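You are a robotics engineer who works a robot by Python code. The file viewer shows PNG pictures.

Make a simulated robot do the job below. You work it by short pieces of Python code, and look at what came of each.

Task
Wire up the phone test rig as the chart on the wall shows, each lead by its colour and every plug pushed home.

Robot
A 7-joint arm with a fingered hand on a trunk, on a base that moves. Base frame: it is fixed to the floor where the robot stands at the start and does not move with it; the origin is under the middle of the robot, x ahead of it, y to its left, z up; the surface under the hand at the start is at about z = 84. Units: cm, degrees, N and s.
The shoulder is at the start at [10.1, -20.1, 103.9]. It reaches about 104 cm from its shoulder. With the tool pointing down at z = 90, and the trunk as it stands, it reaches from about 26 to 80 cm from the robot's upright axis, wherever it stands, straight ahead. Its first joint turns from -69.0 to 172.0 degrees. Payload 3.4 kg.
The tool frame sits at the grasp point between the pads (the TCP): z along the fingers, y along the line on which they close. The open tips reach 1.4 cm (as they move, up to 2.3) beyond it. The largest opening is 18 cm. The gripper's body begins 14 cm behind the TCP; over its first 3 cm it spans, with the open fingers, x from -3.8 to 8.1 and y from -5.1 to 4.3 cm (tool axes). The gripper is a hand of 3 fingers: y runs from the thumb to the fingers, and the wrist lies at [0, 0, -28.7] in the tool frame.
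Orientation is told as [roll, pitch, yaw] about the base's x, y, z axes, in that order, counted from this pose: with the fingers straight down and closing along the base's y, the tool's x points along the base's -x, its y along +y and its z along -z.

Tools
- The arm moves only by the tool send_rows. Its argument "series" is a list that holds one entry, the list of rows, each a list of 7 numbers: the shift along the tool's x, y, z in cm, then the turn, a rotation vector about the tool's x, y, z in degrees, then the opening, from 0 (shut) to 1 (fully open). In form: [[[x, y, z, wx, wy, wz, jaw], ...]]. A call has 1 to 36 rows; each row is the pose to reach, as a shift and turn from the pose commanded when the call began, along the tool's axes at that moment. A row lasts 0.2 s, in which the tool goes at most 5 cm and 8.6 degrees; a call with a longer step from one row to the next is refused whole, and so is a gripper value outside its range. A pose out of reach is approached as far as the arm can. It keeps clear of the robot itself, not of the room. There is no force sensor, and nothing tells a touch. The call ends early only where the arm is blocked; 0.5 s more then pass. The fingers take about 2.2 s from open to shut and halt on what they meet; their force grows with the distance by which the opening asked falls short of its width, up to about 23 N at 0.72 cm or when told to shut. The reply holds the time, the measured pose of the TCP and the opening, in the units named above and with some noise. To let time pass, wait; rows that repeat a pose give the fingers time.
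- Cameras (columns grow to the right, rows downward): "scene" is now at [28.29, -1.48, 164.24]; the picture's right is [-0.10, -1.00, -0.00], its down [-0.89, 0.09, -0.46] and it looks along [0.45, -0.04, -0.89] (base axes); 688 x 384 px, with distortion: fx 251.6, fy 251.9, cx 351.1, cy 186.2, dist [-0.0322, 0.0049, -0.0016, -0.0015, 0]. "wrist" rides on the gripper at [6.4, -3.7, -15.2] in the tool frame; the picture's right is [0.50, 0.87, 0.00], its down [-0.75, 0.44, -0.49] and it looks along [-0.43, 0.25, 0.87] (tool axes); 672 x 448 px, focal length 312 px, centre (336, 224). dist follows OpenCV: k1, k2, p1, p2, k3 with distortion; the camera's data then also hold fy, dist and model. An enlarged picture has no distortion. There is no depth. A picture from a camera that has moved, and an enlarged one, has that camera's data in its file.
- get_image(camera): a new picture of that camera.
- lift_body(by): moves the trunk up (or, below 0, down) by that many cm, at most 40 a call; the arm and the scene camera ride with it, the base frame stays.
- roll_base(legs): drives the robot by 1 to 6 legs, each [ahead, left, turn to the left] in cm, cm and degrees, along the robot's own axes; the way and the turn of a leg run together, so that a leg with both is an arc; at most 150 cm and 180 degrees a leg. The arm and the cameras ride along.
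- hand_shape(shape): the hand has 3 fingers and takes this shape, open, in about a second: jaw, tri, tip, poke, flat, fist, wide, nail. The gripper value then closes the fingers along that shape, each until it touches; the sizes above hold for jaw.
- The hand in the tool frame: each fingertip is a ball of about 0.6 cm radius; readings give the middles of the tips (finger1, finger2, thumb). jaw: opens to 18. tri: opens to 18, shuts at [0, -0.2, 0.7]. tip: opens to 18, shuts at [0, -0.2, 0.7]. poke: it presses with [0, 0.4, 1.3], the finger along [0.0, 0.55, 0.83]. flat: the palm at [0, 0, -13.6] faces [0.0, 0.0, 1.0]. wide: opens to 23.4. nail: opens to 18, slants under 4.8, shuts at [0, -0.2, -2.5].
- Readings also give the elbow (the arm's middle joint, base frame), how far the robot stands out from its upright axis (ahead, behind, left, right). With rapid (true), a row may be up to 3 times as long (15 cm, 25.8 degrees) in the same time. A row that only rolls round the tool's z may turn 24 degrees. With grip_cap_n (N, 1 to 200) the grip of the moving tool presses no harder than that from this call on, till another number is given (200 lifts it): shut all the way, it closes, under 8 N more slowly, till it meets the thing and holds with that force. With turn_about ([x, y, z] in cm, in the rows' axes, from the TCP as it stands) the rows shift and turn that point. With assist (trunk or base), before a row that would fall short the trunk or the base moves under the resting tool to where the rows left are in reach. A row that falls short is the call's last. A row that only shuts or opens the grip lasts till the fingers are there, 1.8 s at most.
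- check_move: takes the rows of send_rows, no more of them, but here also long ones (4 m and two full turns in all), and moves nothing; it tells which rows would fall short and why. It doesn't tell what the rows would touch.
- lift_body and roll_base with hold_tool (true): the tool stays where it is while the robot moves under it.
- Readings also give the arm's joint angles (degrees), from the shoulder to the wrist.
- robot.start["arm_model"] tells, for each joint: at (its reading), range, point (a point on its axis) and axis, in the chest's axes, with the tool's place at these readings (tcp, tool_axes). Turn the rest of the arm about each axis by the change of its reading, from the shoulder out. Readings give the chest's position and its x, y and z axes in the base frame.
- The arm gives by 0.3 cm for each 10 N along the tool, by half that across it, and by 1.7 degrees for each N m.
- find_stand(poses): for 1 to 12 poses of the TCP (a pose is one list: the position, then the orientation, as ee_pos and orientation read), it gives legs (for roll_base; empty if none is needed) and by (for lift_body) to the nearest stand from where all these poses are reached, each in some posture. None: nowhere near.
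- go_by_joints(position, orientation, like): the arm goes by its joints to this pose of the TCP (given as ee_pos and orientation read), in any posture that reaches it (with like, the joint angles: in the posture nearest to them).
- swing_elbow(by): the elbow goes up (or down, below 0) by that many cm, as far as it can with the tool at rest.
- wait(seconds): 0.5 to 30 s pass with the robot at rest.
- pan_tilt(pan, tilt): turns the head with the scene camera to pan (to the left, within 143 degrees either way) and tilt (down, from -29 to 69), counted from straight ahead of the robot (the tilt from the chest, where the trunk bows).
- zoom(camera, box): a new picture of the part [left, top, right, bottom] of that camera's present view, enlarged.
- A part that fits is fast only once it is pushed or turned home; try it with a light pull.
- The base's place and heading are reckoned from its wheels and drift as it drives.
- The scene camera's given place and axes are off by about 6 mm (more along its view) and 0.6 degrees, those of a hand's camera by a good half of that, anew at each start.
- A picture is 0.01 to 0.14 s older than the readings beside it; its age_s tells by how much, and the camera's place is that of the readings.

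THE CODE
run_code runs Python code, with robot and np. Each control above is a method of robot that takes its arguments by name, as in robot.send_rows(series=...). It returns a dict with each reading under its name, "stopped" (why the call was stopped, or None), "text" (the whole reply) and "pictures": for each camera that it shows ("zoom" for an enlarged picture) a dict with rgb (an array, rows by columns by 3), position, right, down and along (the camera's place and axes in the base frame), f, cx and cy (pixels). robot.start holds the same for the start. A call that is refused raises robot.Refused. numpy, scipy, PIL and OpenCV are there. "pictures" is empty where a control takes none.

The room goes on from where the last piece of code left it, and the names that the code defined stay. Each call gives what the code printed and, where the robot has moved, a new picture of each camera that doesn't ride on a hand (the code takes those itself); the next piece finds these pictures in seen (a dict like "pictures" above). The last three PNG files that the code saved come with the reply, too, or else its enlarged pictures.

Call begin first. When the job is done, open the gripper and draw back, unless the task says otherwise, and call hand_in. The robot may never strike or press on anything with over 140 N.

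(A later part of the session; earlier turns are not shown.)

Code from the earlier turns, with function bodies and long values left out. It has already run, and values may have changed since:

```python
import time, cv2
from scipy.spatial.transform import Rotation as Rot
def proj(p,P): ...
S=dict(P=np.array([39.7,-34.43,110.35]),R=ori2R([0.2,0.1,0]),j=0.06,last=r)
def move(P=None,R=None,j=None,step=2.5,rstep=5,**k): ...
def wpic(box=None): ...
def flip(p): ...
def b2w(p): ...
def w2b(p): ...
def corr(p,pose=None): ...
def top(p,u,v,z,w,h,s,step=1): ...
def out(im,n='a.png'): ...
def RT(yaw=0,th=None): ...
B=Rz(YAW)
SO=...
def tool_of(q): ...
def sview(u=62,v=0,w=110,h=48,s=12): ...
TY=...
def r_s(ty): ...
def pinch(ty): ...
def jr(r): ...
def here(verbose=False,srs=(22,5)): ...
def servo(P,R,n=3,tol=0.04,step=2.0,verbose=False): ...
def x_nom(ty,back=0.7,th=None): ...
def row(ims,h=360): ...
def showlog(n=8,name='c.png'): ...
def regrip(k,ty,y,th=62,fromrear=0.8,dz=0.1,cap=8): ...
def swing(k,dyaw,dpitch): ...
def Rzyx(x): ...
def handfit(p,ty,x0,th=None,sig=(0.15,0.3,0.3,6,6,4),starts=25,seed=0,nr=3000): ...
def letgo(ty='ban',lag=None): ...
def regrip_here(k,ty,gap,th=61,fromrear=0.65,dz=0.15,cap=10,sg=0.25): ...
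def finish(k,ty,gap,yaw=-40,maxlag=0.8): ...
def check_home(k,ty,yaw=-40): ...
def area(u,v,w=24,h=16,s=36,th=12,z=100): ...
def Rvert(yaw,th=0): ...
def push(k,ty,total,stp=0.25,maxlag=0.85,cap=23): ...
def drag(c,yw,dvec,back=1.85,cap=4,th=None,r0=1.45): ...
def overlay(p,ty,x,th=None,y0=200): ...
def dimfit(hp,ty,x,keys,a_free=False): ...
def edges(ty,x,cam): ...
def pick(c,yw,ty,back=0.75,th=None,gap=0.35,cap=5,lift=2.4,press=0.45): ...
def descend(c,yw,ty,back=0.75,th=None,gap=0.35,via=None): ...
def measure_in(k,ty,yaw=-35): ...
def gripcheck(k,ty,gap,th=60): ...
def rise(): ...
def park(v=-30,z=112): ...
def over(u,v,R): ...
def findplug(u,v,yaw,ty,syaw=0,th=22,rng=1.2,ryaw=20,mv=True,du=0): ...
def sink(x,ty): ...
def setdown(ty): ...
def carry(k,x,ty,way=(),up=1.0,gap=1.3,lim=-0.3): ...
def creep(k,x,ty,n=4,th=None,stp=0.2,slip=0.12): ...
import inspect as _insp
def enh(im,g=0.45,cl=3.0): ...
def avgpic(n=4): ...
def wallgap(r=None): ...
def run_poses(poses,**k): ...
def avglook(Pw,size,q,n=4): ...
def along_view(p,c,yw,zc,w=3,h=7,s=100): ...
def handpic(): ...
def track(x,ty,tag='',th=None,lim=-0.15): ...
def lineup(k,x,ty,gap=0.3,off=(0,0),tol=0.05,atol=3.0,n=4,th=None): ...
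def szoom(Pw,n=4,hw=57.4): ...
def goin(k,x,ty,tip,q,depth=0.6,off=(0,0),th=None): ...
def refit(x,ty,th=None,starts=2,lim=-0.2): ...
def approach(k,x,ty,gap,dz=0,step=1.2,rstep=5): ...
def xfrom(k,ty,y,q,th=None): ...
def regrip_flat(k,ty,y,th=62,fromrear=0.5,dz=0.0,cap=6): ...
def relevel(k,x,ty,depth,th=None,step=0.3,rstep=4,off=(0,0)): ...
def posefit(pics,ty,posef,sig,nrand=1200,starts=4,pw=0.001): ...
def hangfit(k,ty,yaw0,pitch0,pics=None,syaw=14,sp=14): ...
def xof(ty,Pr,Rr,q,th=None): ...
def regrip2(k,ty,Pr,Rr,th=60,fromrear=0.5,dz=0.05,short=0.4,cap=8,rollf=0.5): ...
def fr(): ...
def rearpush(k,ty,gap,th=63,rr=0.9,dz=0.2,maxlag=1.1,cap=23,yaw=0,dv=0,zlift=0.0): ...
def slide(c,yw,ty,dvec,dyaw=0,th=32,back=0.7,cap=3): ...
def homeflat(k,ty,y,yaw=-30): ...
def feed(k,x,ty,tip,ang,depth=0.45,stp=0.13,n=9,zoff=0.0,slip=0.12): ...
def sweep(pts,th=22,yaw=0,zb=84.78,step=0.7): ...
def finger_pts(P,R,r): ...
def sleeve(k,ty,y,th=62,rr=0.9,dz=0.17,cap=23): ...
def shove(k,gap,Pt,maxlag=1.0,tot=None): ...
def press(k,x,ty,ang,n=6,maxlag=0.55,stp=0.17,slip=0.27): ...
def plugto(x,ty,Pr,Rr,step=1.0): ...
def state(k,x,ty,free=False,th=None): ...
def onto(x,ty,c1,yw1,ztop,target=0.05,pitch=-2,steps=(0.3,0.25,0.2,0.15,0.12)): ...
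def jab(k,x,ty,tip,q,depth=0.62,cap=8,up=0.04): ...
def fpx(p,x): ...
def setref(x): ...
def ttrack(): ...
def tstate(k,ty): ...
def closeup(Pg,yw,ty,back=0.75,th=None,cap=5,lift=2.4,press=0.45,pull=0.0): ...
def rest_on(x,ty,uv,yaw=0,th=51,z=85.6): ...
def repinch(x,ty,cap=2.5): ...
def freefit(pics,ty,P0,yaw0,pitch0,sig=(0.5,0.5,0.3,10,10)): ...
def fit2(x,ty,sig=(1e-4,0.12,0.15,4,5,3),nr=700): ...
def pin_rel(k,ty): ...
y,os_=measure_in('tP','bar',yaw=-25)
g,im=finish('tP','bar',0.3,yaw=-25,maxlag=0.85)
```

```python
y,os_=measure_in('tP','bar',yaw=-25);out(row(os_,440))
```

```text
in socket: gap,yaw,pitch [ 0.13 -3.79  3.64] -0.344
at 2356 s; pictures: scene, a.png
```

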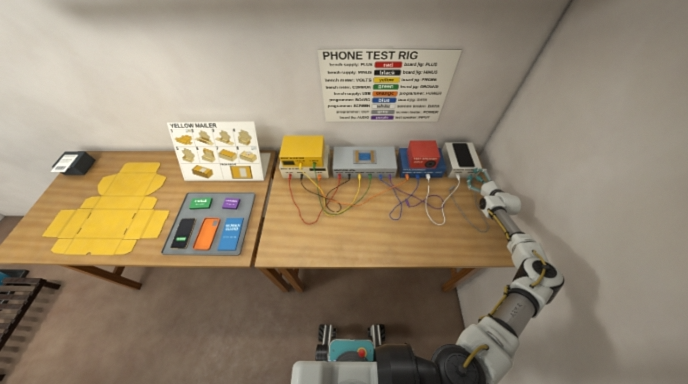

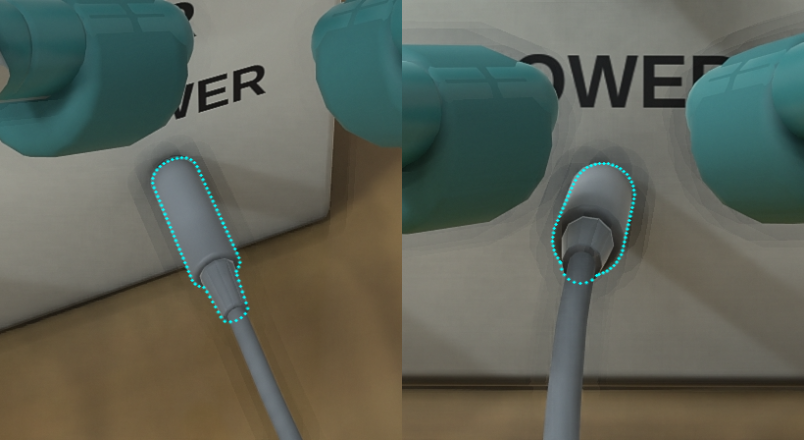

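```python
P_,R_,q=regrip('tP','bar',y,th=65,fromrear=0.05,dz=0.15,cap=6)
swing('tP',y[1],y[2]*0.7);print(pin_rel('tP','bar'),fr());showlog(4);out(handpic()['rgb'])
```

```text
regrip [-0.01 -0.05 -0.04] [[0.86, 0.53, 0.72], [-0.86, 0.55, 0.73], [0.05, -0.95, 0.78]] 0.85
(array([-3.02, -0.02, -0.49]), array([0.04, 0.14, 0.11])) [0.95 0.97 0.95]
at 2366 s; pictures: scene, c.png, a.png
```

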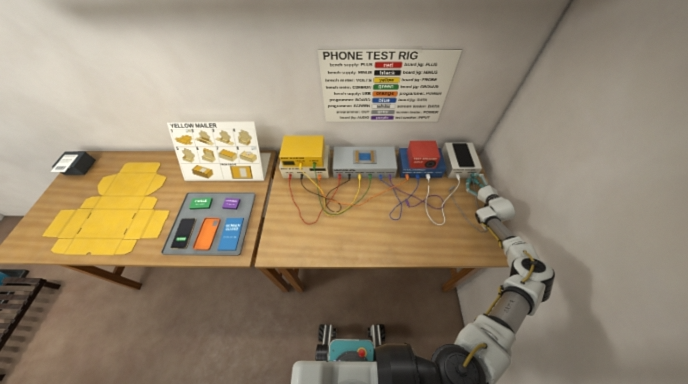

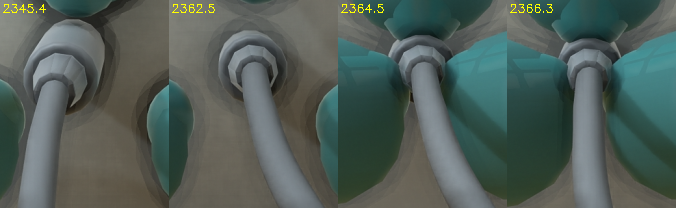

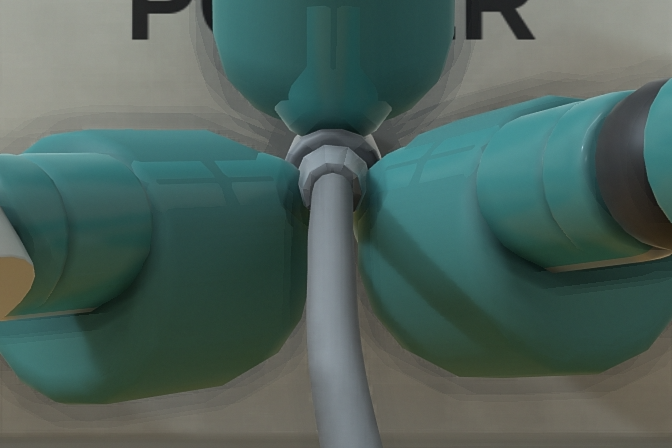

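```python
move(S['P']+b2w([0.1,0,0.08]))
d_,lag=push('tP','bar',0.3,stp=0.2,maxlag=0.8);print(pin_rel('tP','bar'),fr());showlog(9)
```

```text
push adv,lag [(0.03, 0.17), (0.1, 0.3), (0.19, 0.41), (0.22, 0.58), (0.28, 0.72), (0.3, 0.9)] side [-0.23 -0.  ] [[0.89, 0.28, 0.62], [-0.42, 0.49, 0.54], [0.05, -0.64, 0.47]]
(array([-2.69, -0.21, -0.24]), array([ 1.01,  0.32, -0.06])) [0.93 0.65 0.64]
at 2373 s; pictures: scene, c.png
```

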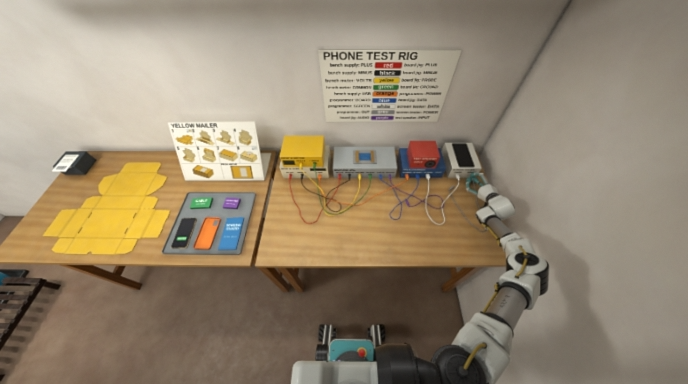

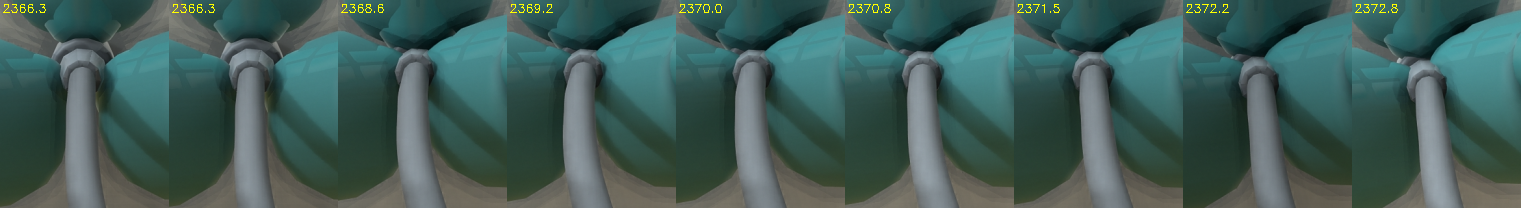

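```python
letgo('bar',lag)
y,os_=measure_in('tP','bar',yaw=-25);out(row(os_,440))
```

```text
in socket: gap,yaw,pitch [-0.09 -2.49 -0.7 ] -0.33
at 2386 s; pictures: scene, a.png
```

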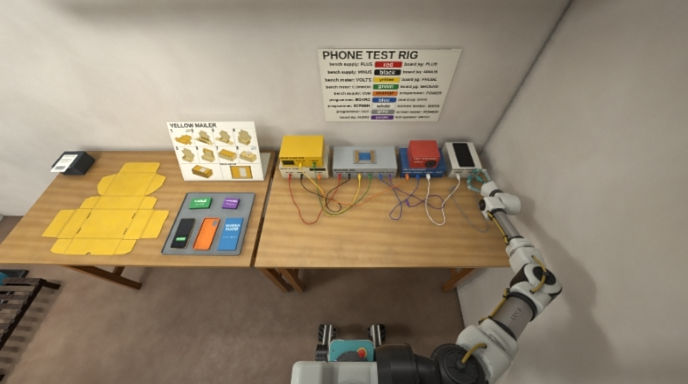

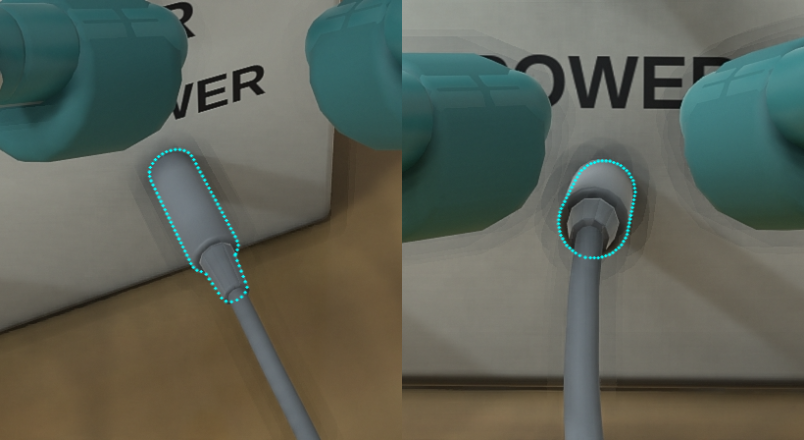

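```python
move(b2w([74,-44,96]),RT(0,40),step=2.5,rstep=6);print(wallgap())
im=area(71,-34,w=30,h=20,s=32,th=22,z=97);out(im)
out(sview(66,-28,60,36,16),'b.png')
```

```text
11.688284480612296
at 2390 s; pictures: scene, a.png, b.png
```

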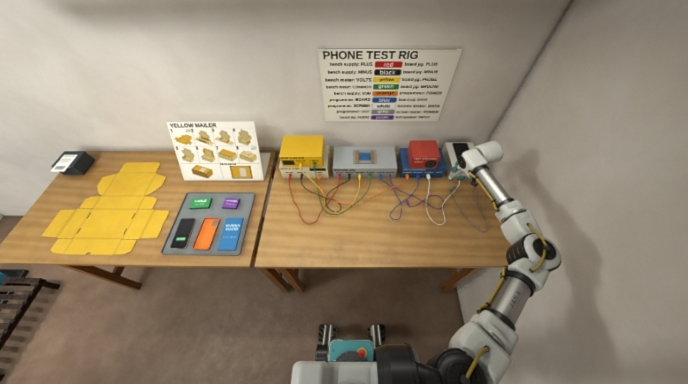

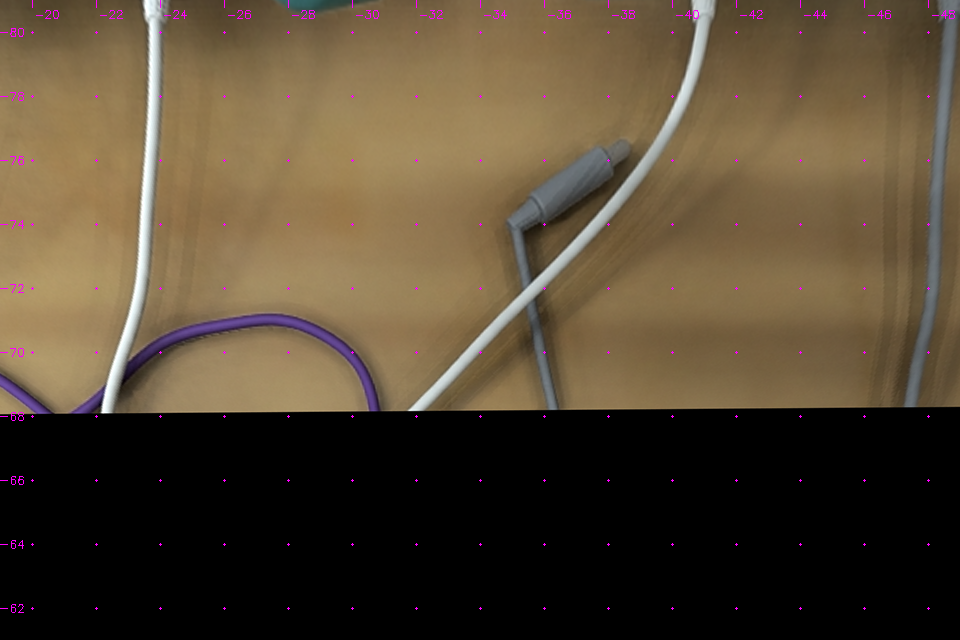

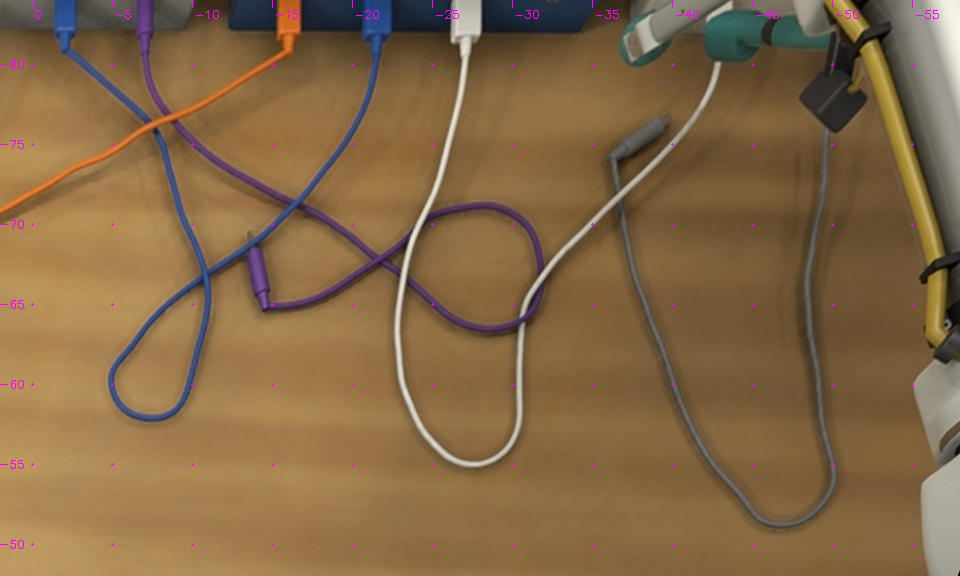

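```python
import linecache
ks=sorted([k for k in linecache.cache if k.startswith('code')],key=lambda s:int(s[4:]))
c,yw,o=findplug(75.2,-36.8,-58,'bar',syaw=-10,th=22,du=-1)
q=here();za=avglook(b2w([74.5,-36.8,84.6]),9,q,2)
move(b2w([73,-35,92]),RT(-50,45),step=2,rstep=7);S['last']=robot.wait(seconds=0.5);q=here();zb=avglook(b2w([74.5,-36.8,84.6]),9,q,2);print(wallgap(),q.get('n'))
out(row([o,flip(zb)['rgb']],448));out(np.hstack([top(za,74.5,-36.8,84.5,10,10,50,1),top(zb,74.5,-36.8,84.5,10,10,50,1)]),'b.png')
```

```text
plug [ 74.21 -36.77] -42.6 -0.366
21.78722878194573 51
at 2394 s; pictures: scene, a.png, b.png
```

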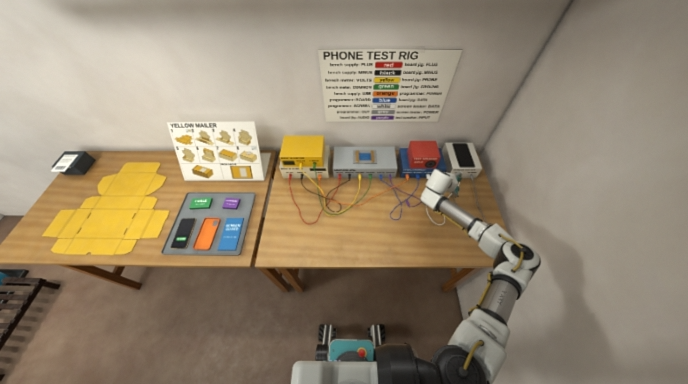

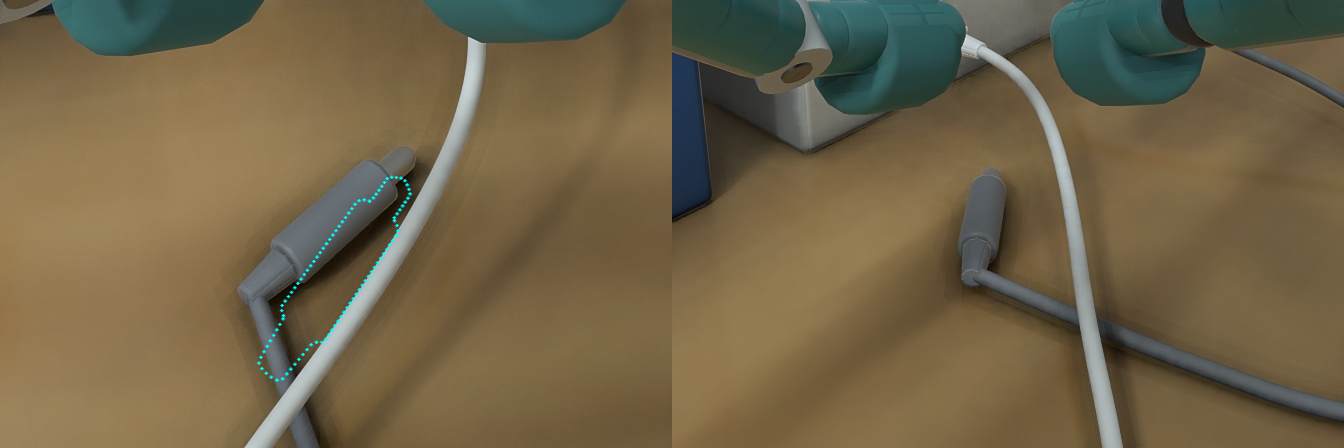

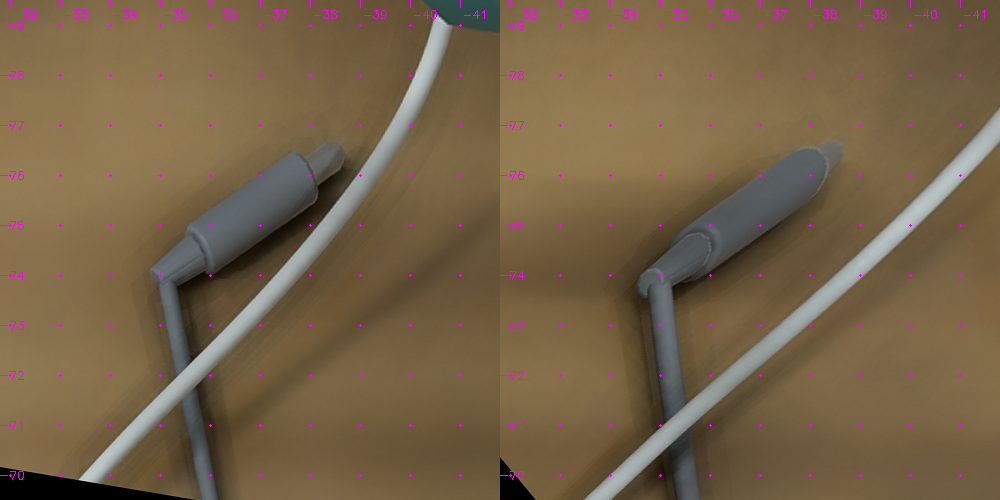

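```python
(Pr,Rr),os_=freefit([flip(za),flip(zb)],'bar',(75.2,-36.85,84.47),-55,0,sig=(0.25,0.25,0.1,5,3))
print(w2b(za['position']),w2b(zb['position']))
def whitev(p,u,z):
    vs=np.arange(-41,-32,0.03);q_=np.array([proj(p,b2w([u,v,z])) for v in vs],np.float32)
    I=cv2.remap(p['rgb'],q_[None],None,cv2.INTER_LINEAR)[0].astype(float);m=(I.min(1)>140);return vs[m].mean() if m.any() else np.nan
for u in (70,71,72,73,74,75,76):
    zs=np.arange(84.1,87.2,0.05);d=[abs(whitev(za,u,z)-whitev(zb,u,z)) for z in zs]
    if np.all(np.isnan(d)): continue
    z=zs[np.nanargmin(d)];print(u,round(z,2),round(whitev(za,u,z),2),round(np.nanmin(d),2))
out(row(os_,448))
```

```text
centre [ 75.31 -36.82  84.34] yaw,pitch [-54.41  -0.94] -0.4
[ 61.56 -34.62 106.5 ] [ 62.59 -22.78  97.24]
70 85.4 -33.99 0.0
71 85.55 -35.01 0.01
72 85.9 -36.17 0.0
73 86.15 -37.22 0.0
74 86.4 -38.13 0.02
75 86.65 -38.93 0.02
76 86.85 -39.56 0.02
at 2394 s; pictures: a.png
```

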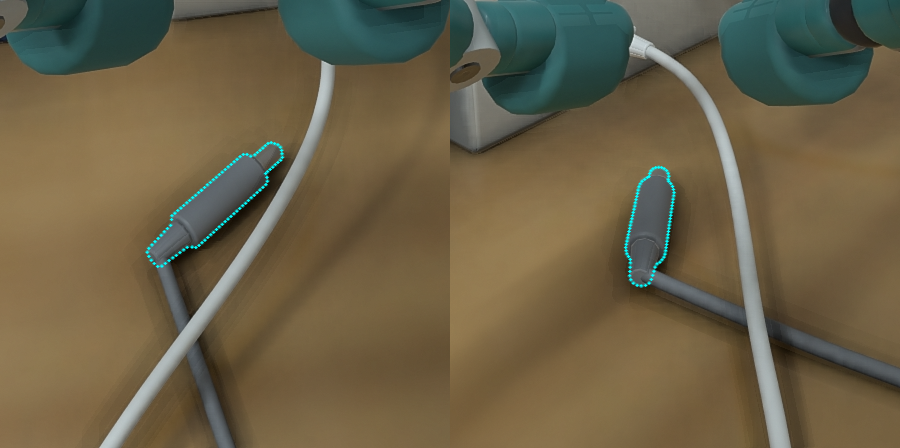

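```python
c=np.array([75.26,-36.85]);yw=-54.4
lf=np.array([0.81,0.58])
Pg,Rg=descend(c,yw,'bar',via=[lf*1.3]);x0=x_nom('bar',0.75);x0[2]-=0.55;hp=handpic();xo,res=handfit(hp,'bar',x0,sig=(1e-4,0.2,0.15,5,1.5,1),starts=4,nr=1000);print('open',xo-x0,round(res[0][0],3),S['ok'])
out(row([overlay(hp,'bar',xo),flip(corr(wpic([186,100,486,300])))['rgb']],448))
```

```text
open [-0.    0.09 -0.05 -0.35  0.55] -0.395 True
at 2400 s; pictures: scene, a.png
```

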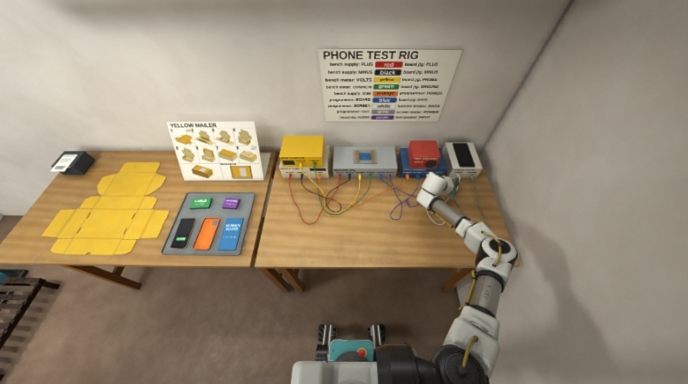

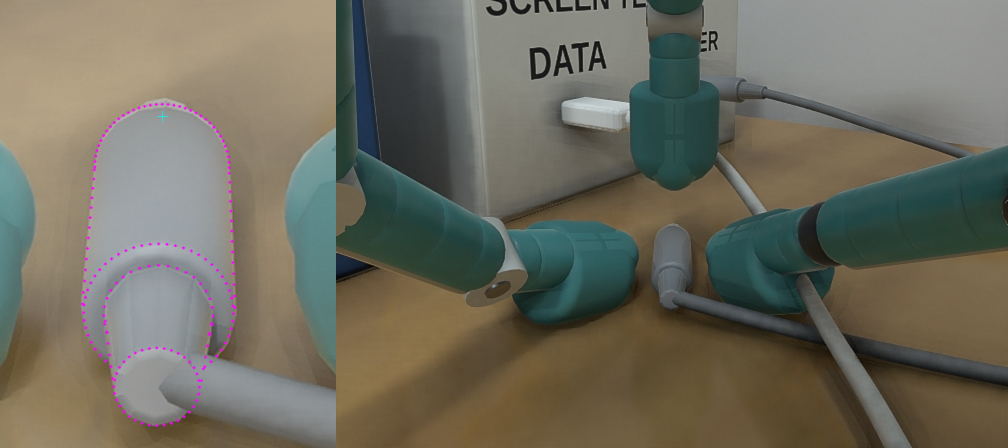

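```python
x,o2=closeup(Pg,yw,'bar',cap=2.5,lift=1.3)
R1=RT(-25,47);move(b2w([73.2,-31.5,86.4])-R1@pinch('bar'),R1,step=1.2,rstep=6)
R1=RT(8,50);move(b2w([70.2,-27.2,86.2])-R1@pinch('bar'),R1,step=1.2,rstep=6);handpic()
rest_on(x,'bar',(70.05,-27.1),yaw=8);hp=handpic();print(fr())
out(row([o2,hp['rgb'][:,130:540],flip(corr(wpic([186,100,486,300])))['rgb']],448));showlog(5)
```

```text
closed [-0.13 -0.09 -0.21] [1.13 0.78 0.85] 1.1
lifted 2406.7 x [-0.4   0.13 -1.08 -2.64 -0.33] -0.199 [1.19 0.78 0.98] 1.05
over step [-0.01 -0.02 -0.05]
[1.19 0.78 1.04]
at 2412 s; pictures: scene, a.png, c.png
```

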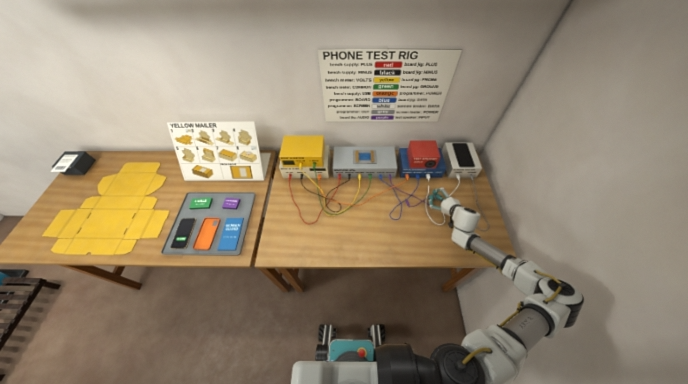

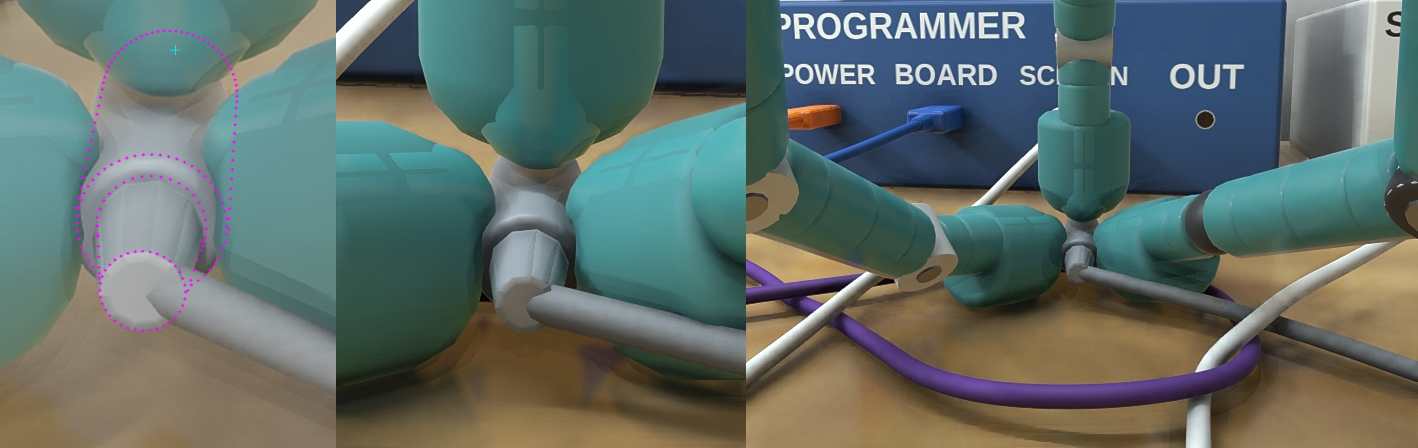

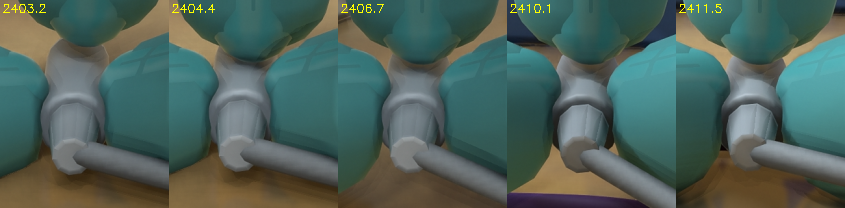

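```python
move(S['P']-[0,0,0.15]);move(j=jr(r_s('bar')+0.3));S['last']=robot.wait(seconds=0.5);handpic();move(S['P']+[0,0,3],step=1.0)
move(b2w([70,-27,90.5]),RT(20,48),j=jr(2.0),step=1.5,rstep=6);S['last']=robot.wait(seconds=0.5);q=here();pa=flip(avglook(b2w([71,-26.8,84.7]),7,q,2))
move(b2w([71,-26,94]),RT(-10,22),step=2,rstep=7);S['last']=robot.wait(seconds=0.5);q=here();zb=avglook(b2w([71,-26.8,84.7]),7,q,2);pb=flip(zb)
out(row([pa['rgb'],enh(top(zb,70.5,-27,84.5,9,8,60,1),.7,1.5)],480));showlog(3)
```

```text
at 2420 s; pictures: scene, a.png, c.png
```

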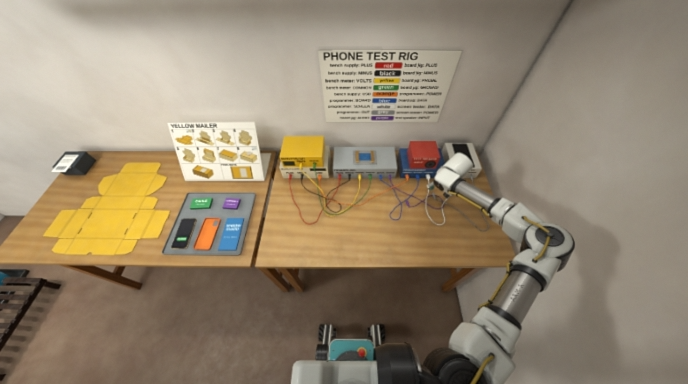

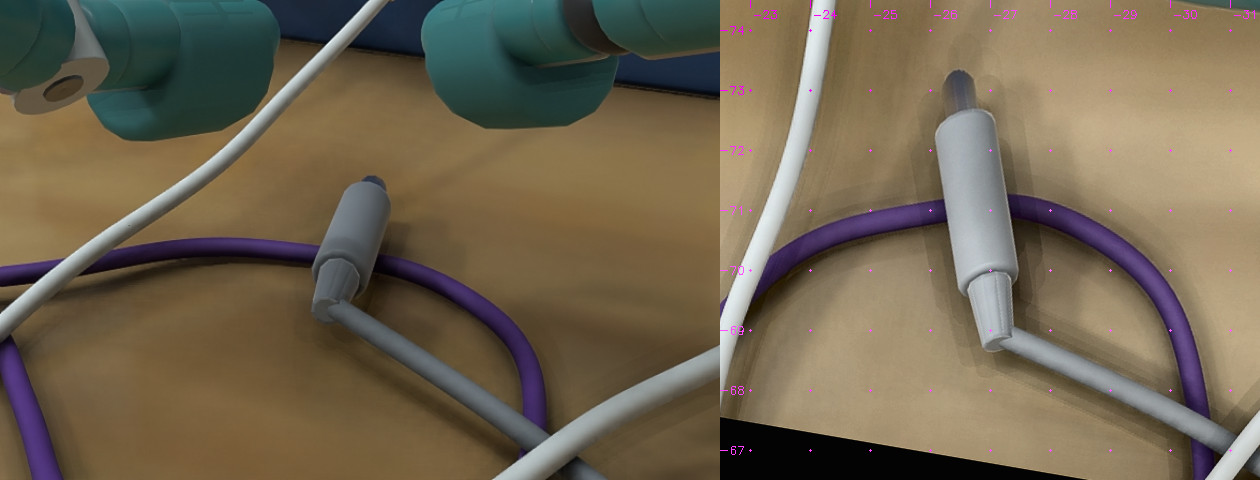

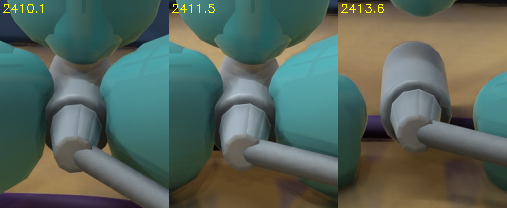

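```python
(Pr,Rr),os_=freefit([pa,pb],'bar',(71.0,-26.75,84.8),6,5)
e=Rot.from_matrix(B.T@Rr).as_euler('ZYX',degrees=True);pp=Pr+Rr@[0.5,0,0];print('axis at pinch',w2b(pp))
hy=e[0];R=RT(hy,52);Pg=np.r_[pp[:2],84.67]-R@pinch('bar')
move(Pg+[0,0,5],R,j=jr(r_s('bar')+0.25),step=2,rstep=7);move(Pg+[0,0,1.8],step=1.5);servo(Pg+[0,0,1.8],R,n=1);move(S['P']-[0,0,1.3],step=0.7);q=servo(Pg+[0,0,0.5],R,n=1)
x0=xof('bar',Pr,Rr,q);hp=avgpic(2);xo,res=handfit(hp,'bar',x0,sig=(1e-4,0.12,0.12,3,3),starts=4,nr=1000);print('open',xo,xo-x0,round(res[0][0],2),wallgap())
out(row(os_+[overlay(hp,'bar',xo)],448));out(flip(corr(wpic([186,100,486,300])))['rgb'],'b.png')
```

```text
centre [ 70.93 -26.74  84.73] yaw,pitch [ 8.71 -2.13] -0.43
axis at pinch [ 70.14 -26.86  84.76]
open [-0.57 -0.06 -1.3   0.07 -7.88] [ 0.   -0.01 -0.05  0.27  1.53] -0.38 14.597172900827026
at 2428 s; pictures: scene, a.png, b.png
```

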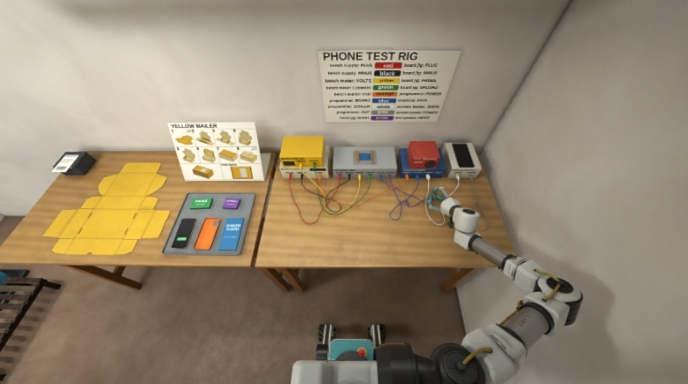

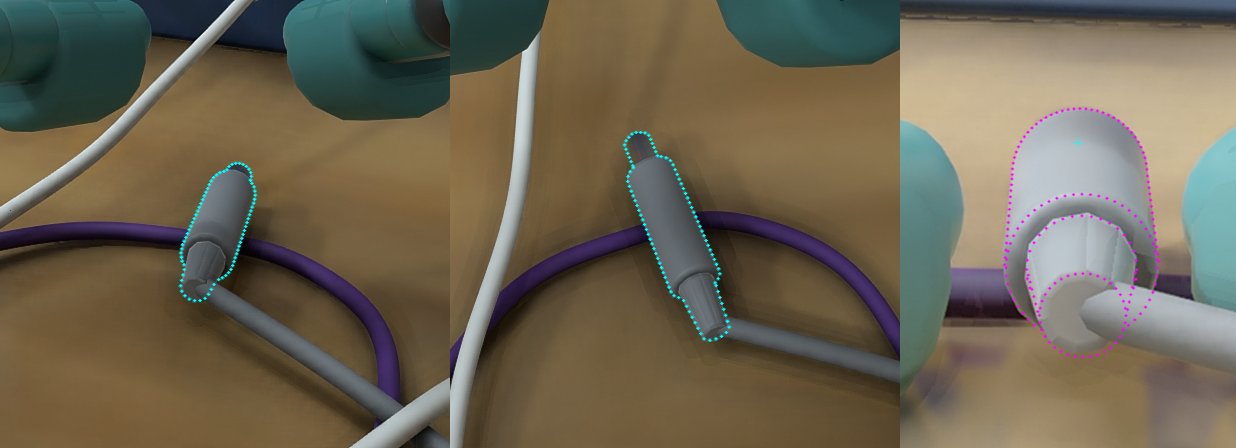

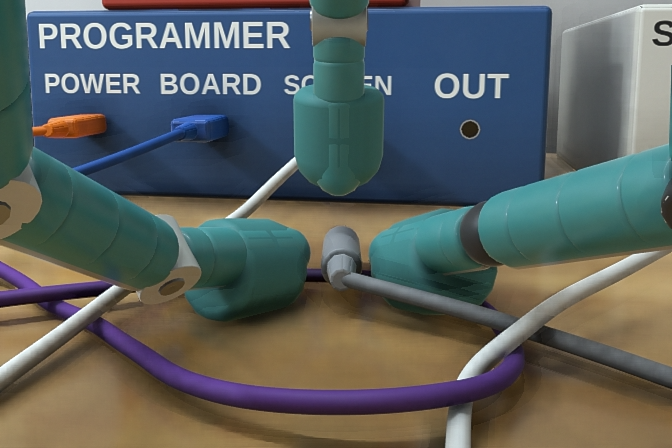

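```python
move(S['P']-[0,0,0.55]+b2w([0,-0.04,0]),step=0.5);move(j=jr(r_s('bar')+0.1),grip_cap_n=2);move(S['P']-[0,0,0.3],step=0.3);handpic();q=here();Pt,Rt=tool_of(q);print('pinch',w2b(Pt+Rt@pinch('bar')),fr())
move(j=jr(r_s('bar')-0.02));S['last']=robot.wait(seconds=0.5);handpic()
move(j=0,grip_cap_n=2.5);S['last']=robot.wait(seconds=0.7);q=here();Pt,Rt=tool_of(q);print('pinch',w2b(Pt+Rt@pinch('bar')),fr())
x0=xo.copy();x0[1]=0.03;x0[2]+=0.5;x0[3]=1;hp=handpic();x,res=handfit(hp,'bar',x0,sig=(1e-4,0.12,0.2,4,5),starts=4,nr=1200);print(x,res[0][0],sink(x,'bar'))
out(row([overlay(hp,'bar',x),flip(corr(wpic([186,100,486,300])))['rgb']],500));showlog(4)
```

```text
pinch [ 70.17 -26.89  84.65] [1.35 1.37 1.29]
pinch [ 70.17 -26.98  84.52] [1.23 0.76 1.  ]
[-0.57  0.11 -0.66  1.52 -8.67] -0.2448686458981108 0.1874610601813319
at 2433 s; pictures: scene, a.png, c.png
```

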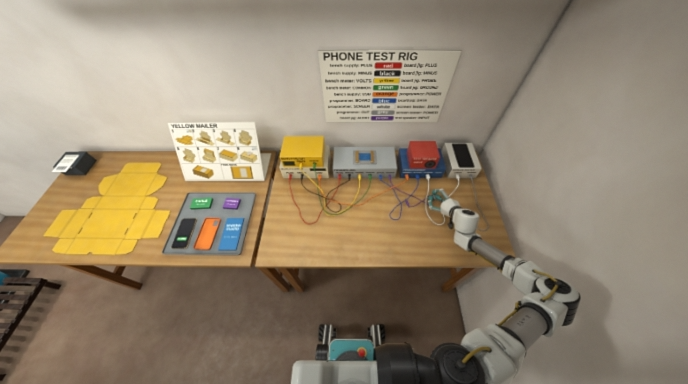

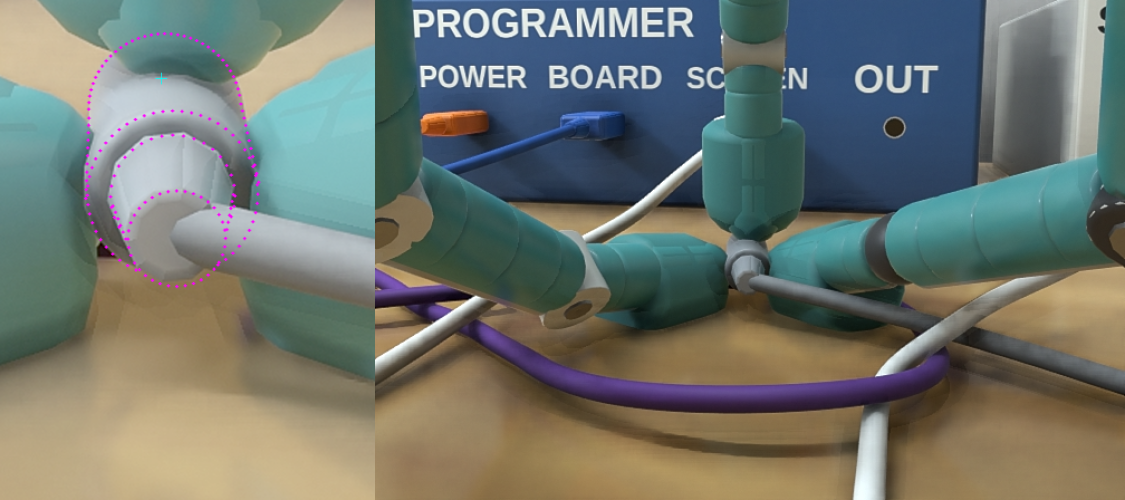

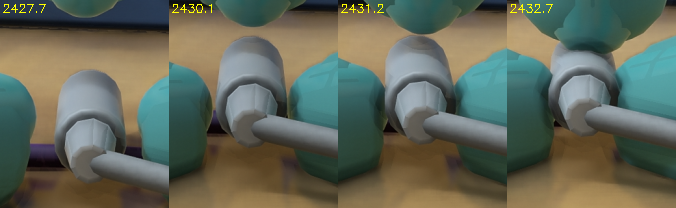

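```python
print(SO['pS'],SO['pO'])
move(S['P']+[0,0,1.2],step=0.4);move(S['P']+[0,0,1.4],step=0.8);x[0]+=0.06;x[2]-=0.05;x,o0=fit2(x,'bar')
R1=RT(0,55);move(b2w([76.3,-30.2,87.2])-R1@pinch('bar'),R1,step=1.0,rstep=4);x,o1=fit2(x,'bar');print(S['ok'],wallgap())
out(row([o0,o1,flip(corr(wpic([186,100,486,300])))['rgb']],500))
```

```text
(np.float64(-24.91414277371132), np.float64(87.04335220900052)) (np.float64(-30.213856821950287), np.float64(87.0385940923883))
2434.6 [ -0.51   0.05  -0.67   3.24 -15.35] -0.23 sink 0.11 [1.18 0.69 1.  ]
2436.5 [ -0.51   0.1   -0.65   1.24 -16.59] -0.23 sink 0.12 [1.18 0.69 1.  ]
True 16.79822859949359
at 2437 s; pictures: scene, a.png
```

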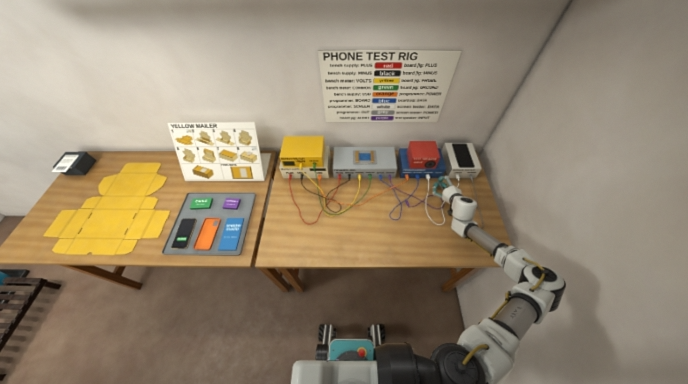

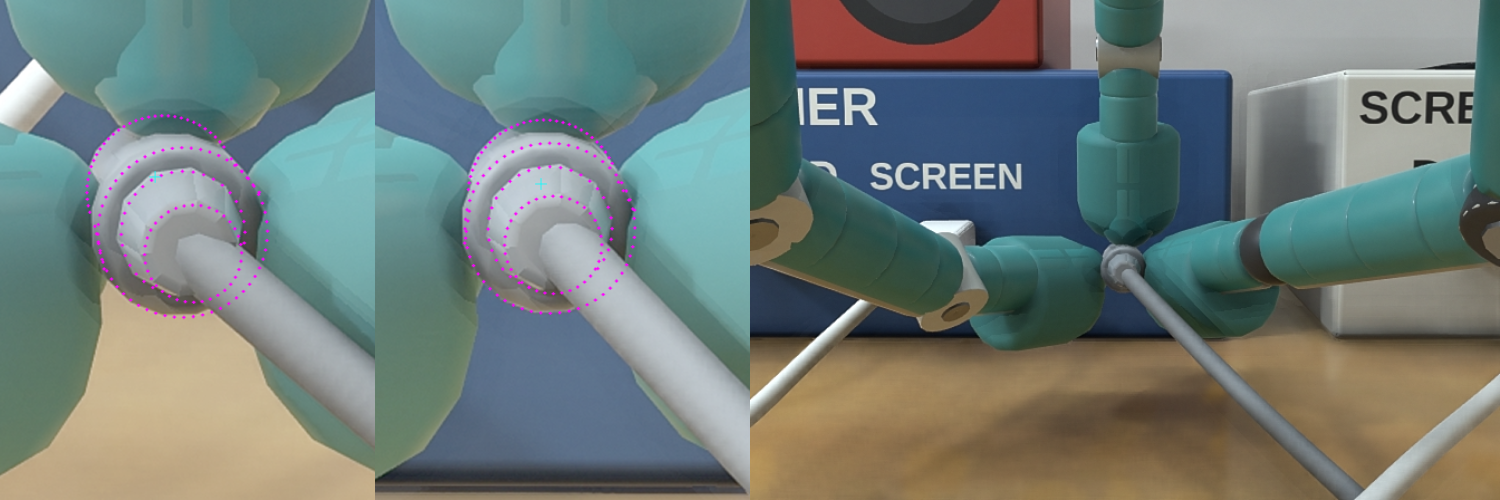

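```python
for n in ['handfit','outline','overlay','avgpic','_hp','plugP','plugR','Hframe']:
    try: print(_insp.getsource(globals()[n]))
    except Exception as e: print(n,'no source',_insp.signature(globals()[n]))
print(TY['bar'],TY['jack'])
hp=avgpic(4);print(hp['f'],hp['cx'],hp['cy'])
im=enh(hp['rgb'],0.6,2.0)
out(cv2.resize(im[120:320,236:436],None,fx=4.5,fy=4.5,interpolation=cv2.INTER_CUBIC))
```

```text
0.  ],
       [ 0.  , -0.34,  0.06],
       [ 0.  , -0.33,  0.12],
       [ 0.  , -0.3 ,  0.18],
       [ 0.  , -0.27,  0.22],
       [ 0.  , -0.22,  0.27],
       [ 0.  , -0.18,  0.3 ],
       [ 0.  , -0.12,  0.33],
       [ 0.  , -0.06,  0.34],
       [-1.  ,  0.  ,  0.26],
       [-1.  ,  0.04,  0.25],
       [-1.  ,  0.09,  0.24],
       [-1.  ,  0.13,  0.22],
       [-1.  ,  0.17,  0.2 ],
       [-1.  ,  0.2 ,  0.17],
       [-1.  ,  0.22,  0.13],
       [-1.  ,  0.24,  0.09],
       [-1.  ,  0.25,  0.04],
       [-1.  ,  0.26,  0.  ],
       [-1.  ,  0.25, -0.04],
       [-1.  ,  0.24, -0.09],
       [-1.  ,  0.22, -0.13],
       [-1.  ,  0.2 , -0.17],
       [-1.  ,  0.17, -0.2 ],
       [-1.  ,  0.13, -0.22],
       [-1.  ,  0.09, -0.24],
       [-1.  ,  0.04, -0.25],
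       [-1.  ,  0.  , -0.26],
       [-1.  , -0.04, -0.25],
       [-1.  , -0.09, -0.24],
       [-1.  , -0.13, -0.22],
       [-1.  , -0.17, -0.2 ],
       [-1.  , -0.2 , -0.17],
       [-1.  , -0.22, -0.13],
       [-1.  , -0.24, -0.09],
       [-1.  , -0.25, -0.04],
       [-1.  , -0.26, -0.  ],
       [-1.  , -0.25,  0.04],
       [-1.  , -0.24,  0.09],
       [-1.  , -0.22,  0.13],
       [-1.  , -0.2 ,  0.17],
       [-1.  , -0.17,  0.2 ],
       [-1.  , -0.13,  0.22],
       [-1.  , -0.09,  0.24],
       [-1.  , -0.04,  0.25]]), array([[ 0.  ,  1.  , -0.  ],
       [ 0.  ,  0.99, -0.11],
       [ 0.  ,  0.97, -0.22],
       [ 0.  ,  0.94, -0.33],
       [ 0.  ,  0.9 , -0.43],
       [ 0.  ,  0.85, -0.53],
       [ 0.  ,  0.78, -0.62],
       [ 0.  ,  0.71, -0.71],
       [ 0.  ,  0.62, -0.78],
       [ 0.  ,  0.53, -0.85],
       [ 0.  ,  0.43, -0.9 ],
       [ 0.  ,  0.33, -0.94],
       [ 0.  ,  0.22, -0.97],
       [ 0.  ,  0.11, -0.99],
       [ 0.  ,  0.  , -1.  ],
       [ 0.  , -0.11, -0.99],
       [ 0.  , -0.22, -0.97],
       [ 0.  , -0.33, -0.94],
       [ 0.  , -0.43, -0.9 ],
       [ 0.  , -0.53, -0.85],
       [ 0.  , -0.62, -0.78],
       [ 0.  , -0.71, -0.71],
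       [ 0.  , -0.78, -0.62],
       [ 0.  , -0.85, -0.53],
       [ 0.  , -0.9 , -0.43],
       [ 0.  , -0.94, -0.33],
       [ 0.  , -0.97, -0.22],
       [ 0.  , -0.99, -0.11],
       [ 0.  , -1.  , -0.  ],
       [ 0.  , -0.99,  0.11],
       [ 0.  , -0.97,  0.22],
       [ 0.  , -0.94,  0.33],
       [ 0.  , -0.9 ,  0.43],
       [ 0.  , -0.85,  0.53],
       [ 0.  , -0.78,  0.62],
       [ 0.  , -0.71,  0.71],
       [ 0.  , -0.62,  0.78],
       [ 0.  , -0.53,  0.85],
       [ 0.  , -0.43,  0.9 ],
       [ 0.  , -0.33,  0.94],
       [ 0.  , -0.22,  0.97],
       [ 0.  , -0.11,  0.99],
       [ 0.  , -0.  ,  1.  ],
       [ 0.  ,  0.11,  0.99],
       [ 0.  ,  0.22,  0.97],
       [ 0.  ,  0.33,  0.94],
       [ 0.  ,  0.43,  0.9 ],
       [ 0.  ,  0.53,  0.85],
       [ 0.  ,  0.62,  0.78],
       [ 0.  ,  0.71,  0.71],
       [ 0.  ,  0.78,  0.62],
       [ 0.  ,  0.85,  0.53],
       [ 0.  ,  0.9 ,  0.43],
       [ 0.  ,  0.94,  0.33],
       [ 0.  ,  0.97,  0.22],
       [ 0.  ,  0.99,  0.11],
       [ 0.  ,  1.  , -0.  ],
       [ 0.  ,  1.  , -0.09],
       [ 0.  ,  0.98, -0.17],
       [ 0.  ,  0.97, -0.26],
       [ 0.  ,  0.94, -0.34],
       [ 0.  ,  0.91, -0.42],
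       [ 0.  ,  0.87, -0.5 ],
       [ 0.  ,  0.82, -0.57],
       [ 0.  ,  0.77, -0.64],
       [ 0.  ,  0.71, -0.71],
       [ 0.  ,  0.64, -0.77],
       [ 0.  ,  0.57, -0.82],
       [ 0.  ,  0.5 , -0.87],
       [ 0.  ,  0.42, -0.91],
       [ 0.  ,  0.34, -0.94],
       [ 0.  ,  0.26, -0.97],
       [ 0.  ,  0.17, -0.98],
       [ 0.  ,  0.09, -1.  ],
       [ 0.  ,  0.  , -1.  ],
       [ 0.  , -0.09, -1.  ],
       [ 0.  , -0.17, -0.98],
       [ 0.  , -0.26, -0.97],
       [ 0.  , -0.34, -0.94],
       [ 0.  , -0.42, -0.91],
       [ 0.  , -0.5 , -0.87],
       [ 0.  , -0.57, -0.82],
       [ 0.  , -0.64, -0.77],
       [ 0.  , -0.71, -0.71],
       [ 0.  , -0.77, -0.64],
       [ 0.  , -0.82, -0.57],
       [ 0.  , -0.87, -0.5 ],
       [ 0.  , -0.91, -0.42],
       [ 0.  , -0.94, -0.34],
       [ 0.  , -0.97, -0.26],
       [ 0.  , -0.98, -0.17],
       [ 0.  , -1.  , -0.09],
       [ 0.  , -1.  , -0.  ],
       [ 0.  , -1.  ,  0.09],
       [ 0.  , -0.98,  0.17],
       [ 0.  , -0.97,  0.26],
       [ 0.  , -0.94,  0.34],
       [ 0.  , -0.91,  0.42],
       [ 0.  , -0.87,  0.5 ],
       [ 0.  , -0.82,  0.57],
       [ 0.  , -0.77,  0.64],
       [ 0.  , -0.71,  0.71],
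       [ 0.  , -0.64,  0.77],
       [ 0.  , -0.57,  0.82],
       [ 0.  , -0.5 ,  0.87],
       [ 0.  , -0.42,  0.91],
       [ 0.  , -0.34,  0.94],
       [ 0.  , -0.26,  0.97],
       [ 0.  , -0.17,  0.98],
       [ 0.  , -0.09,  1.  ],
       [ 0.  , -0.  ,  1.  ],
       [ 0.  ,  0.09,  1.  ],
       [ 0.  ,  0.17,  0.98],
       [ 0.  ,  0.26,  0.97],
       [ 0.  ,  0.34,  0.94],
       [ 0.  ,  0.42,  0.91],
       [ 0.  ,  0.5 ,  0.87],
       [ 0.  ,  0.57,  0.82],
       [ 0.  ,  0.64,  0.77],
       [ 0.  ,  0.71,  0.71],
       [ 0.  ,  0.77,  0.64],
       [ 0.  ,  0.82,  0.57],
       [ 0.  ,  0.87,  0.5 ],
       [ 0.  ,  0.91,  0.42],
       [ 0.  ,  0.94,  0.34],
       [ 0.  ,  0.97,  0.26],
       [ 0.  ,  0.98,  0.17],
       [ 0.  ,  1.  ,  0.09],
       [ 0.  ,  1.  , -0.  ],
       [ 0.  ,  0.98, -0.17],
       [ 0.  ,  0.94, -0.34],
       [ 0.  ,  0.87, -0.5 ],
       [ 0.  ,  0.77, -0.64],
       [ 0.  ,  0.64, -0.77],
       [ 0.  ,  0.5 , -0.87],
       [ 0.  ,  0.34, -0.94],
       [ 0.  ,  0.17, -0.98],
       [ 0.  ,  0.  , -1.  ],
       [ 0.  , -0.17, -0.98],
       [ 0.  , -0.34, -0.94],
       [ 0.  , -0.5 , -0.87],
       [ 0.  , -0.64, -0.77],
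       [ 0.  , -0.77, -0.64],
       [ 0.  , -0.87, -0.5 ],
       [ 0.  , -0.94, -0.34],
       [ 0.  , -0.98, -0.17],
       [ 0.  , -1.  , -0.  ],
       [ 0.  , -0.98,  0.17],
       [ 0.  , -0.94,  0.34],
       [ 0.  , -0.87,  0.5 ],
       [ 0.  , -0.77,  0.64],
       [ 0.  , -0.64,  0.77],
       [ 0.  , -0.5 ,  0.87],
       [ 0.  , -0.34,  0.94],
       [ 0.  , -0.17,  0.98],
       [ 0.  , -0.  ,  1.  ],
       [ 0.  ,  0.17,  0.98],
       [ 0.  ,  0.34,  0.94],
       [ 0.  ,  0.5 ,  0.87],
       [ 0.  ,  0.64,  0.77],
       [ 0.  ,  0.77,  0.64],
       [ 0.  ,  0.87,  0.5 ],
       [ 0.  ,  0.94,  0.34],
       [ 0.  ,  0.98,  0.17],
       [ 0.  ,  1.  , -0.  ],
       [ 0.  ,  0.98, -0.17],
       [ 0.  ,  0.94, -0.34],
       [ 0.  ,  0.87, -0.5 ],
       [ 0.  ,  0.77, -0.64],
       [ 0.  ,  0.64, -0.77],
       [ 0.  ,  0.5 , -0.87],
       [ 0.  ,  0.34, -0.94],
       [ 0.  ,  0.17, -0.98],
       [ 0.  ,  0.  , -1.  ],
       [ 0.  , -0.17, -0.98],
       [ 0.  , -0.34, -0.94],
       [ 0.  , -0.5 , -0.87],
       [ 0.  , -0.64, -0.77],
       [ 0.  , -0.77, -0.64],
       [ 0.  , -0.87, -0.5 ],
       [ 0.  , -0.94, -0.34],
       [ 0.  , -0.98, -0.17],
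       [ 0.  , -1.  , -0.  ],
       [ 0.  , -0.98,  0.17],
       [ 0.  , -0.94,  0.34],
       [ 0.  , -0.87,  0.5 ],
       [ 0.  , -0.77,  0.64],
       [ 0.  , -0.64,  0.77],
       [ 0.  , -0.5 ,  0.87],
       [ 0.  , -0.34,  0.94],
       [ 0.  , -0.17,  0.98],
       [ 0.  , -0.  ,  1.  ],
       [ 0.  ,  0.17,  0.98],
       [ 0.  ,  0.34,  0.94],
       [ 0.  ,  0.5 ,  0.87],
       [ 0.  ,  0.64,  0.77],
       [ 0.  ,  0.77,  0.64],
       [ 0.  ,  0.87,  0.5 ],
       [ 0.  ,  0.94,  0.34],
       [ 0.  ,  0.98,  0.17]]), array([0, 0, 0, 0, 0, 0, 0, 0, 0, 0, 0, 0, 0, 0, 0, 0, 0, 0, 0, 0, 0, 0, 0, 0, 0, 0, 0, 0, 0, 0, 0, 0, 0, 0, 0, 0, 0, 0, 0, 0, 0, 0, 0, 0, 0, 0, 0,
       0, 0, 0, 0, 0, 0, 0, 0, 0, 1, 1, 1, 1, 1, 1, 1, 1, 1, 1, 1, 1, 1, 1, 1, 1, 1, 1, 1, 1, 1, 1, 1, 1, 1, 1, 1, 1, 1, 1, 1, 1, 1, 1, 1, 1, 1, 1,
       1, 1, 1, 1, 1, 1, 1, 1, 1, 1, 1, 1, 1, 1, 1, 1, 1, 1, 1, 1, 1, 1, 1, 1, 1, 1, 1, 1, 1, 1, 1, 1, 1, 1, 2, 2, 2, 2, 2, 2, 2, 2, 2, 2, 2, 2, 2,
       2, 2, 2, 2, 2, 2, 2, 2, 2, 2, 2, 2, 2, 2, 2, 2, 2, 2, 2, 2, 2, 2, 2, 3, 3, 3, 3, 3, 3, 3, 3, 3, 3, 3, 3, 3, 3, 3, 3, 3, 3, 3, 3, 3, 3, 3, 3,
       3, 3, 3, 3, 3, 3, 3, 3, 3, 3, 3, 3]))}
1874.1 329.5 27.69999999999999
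at 2437 s; pictures: a.png
```

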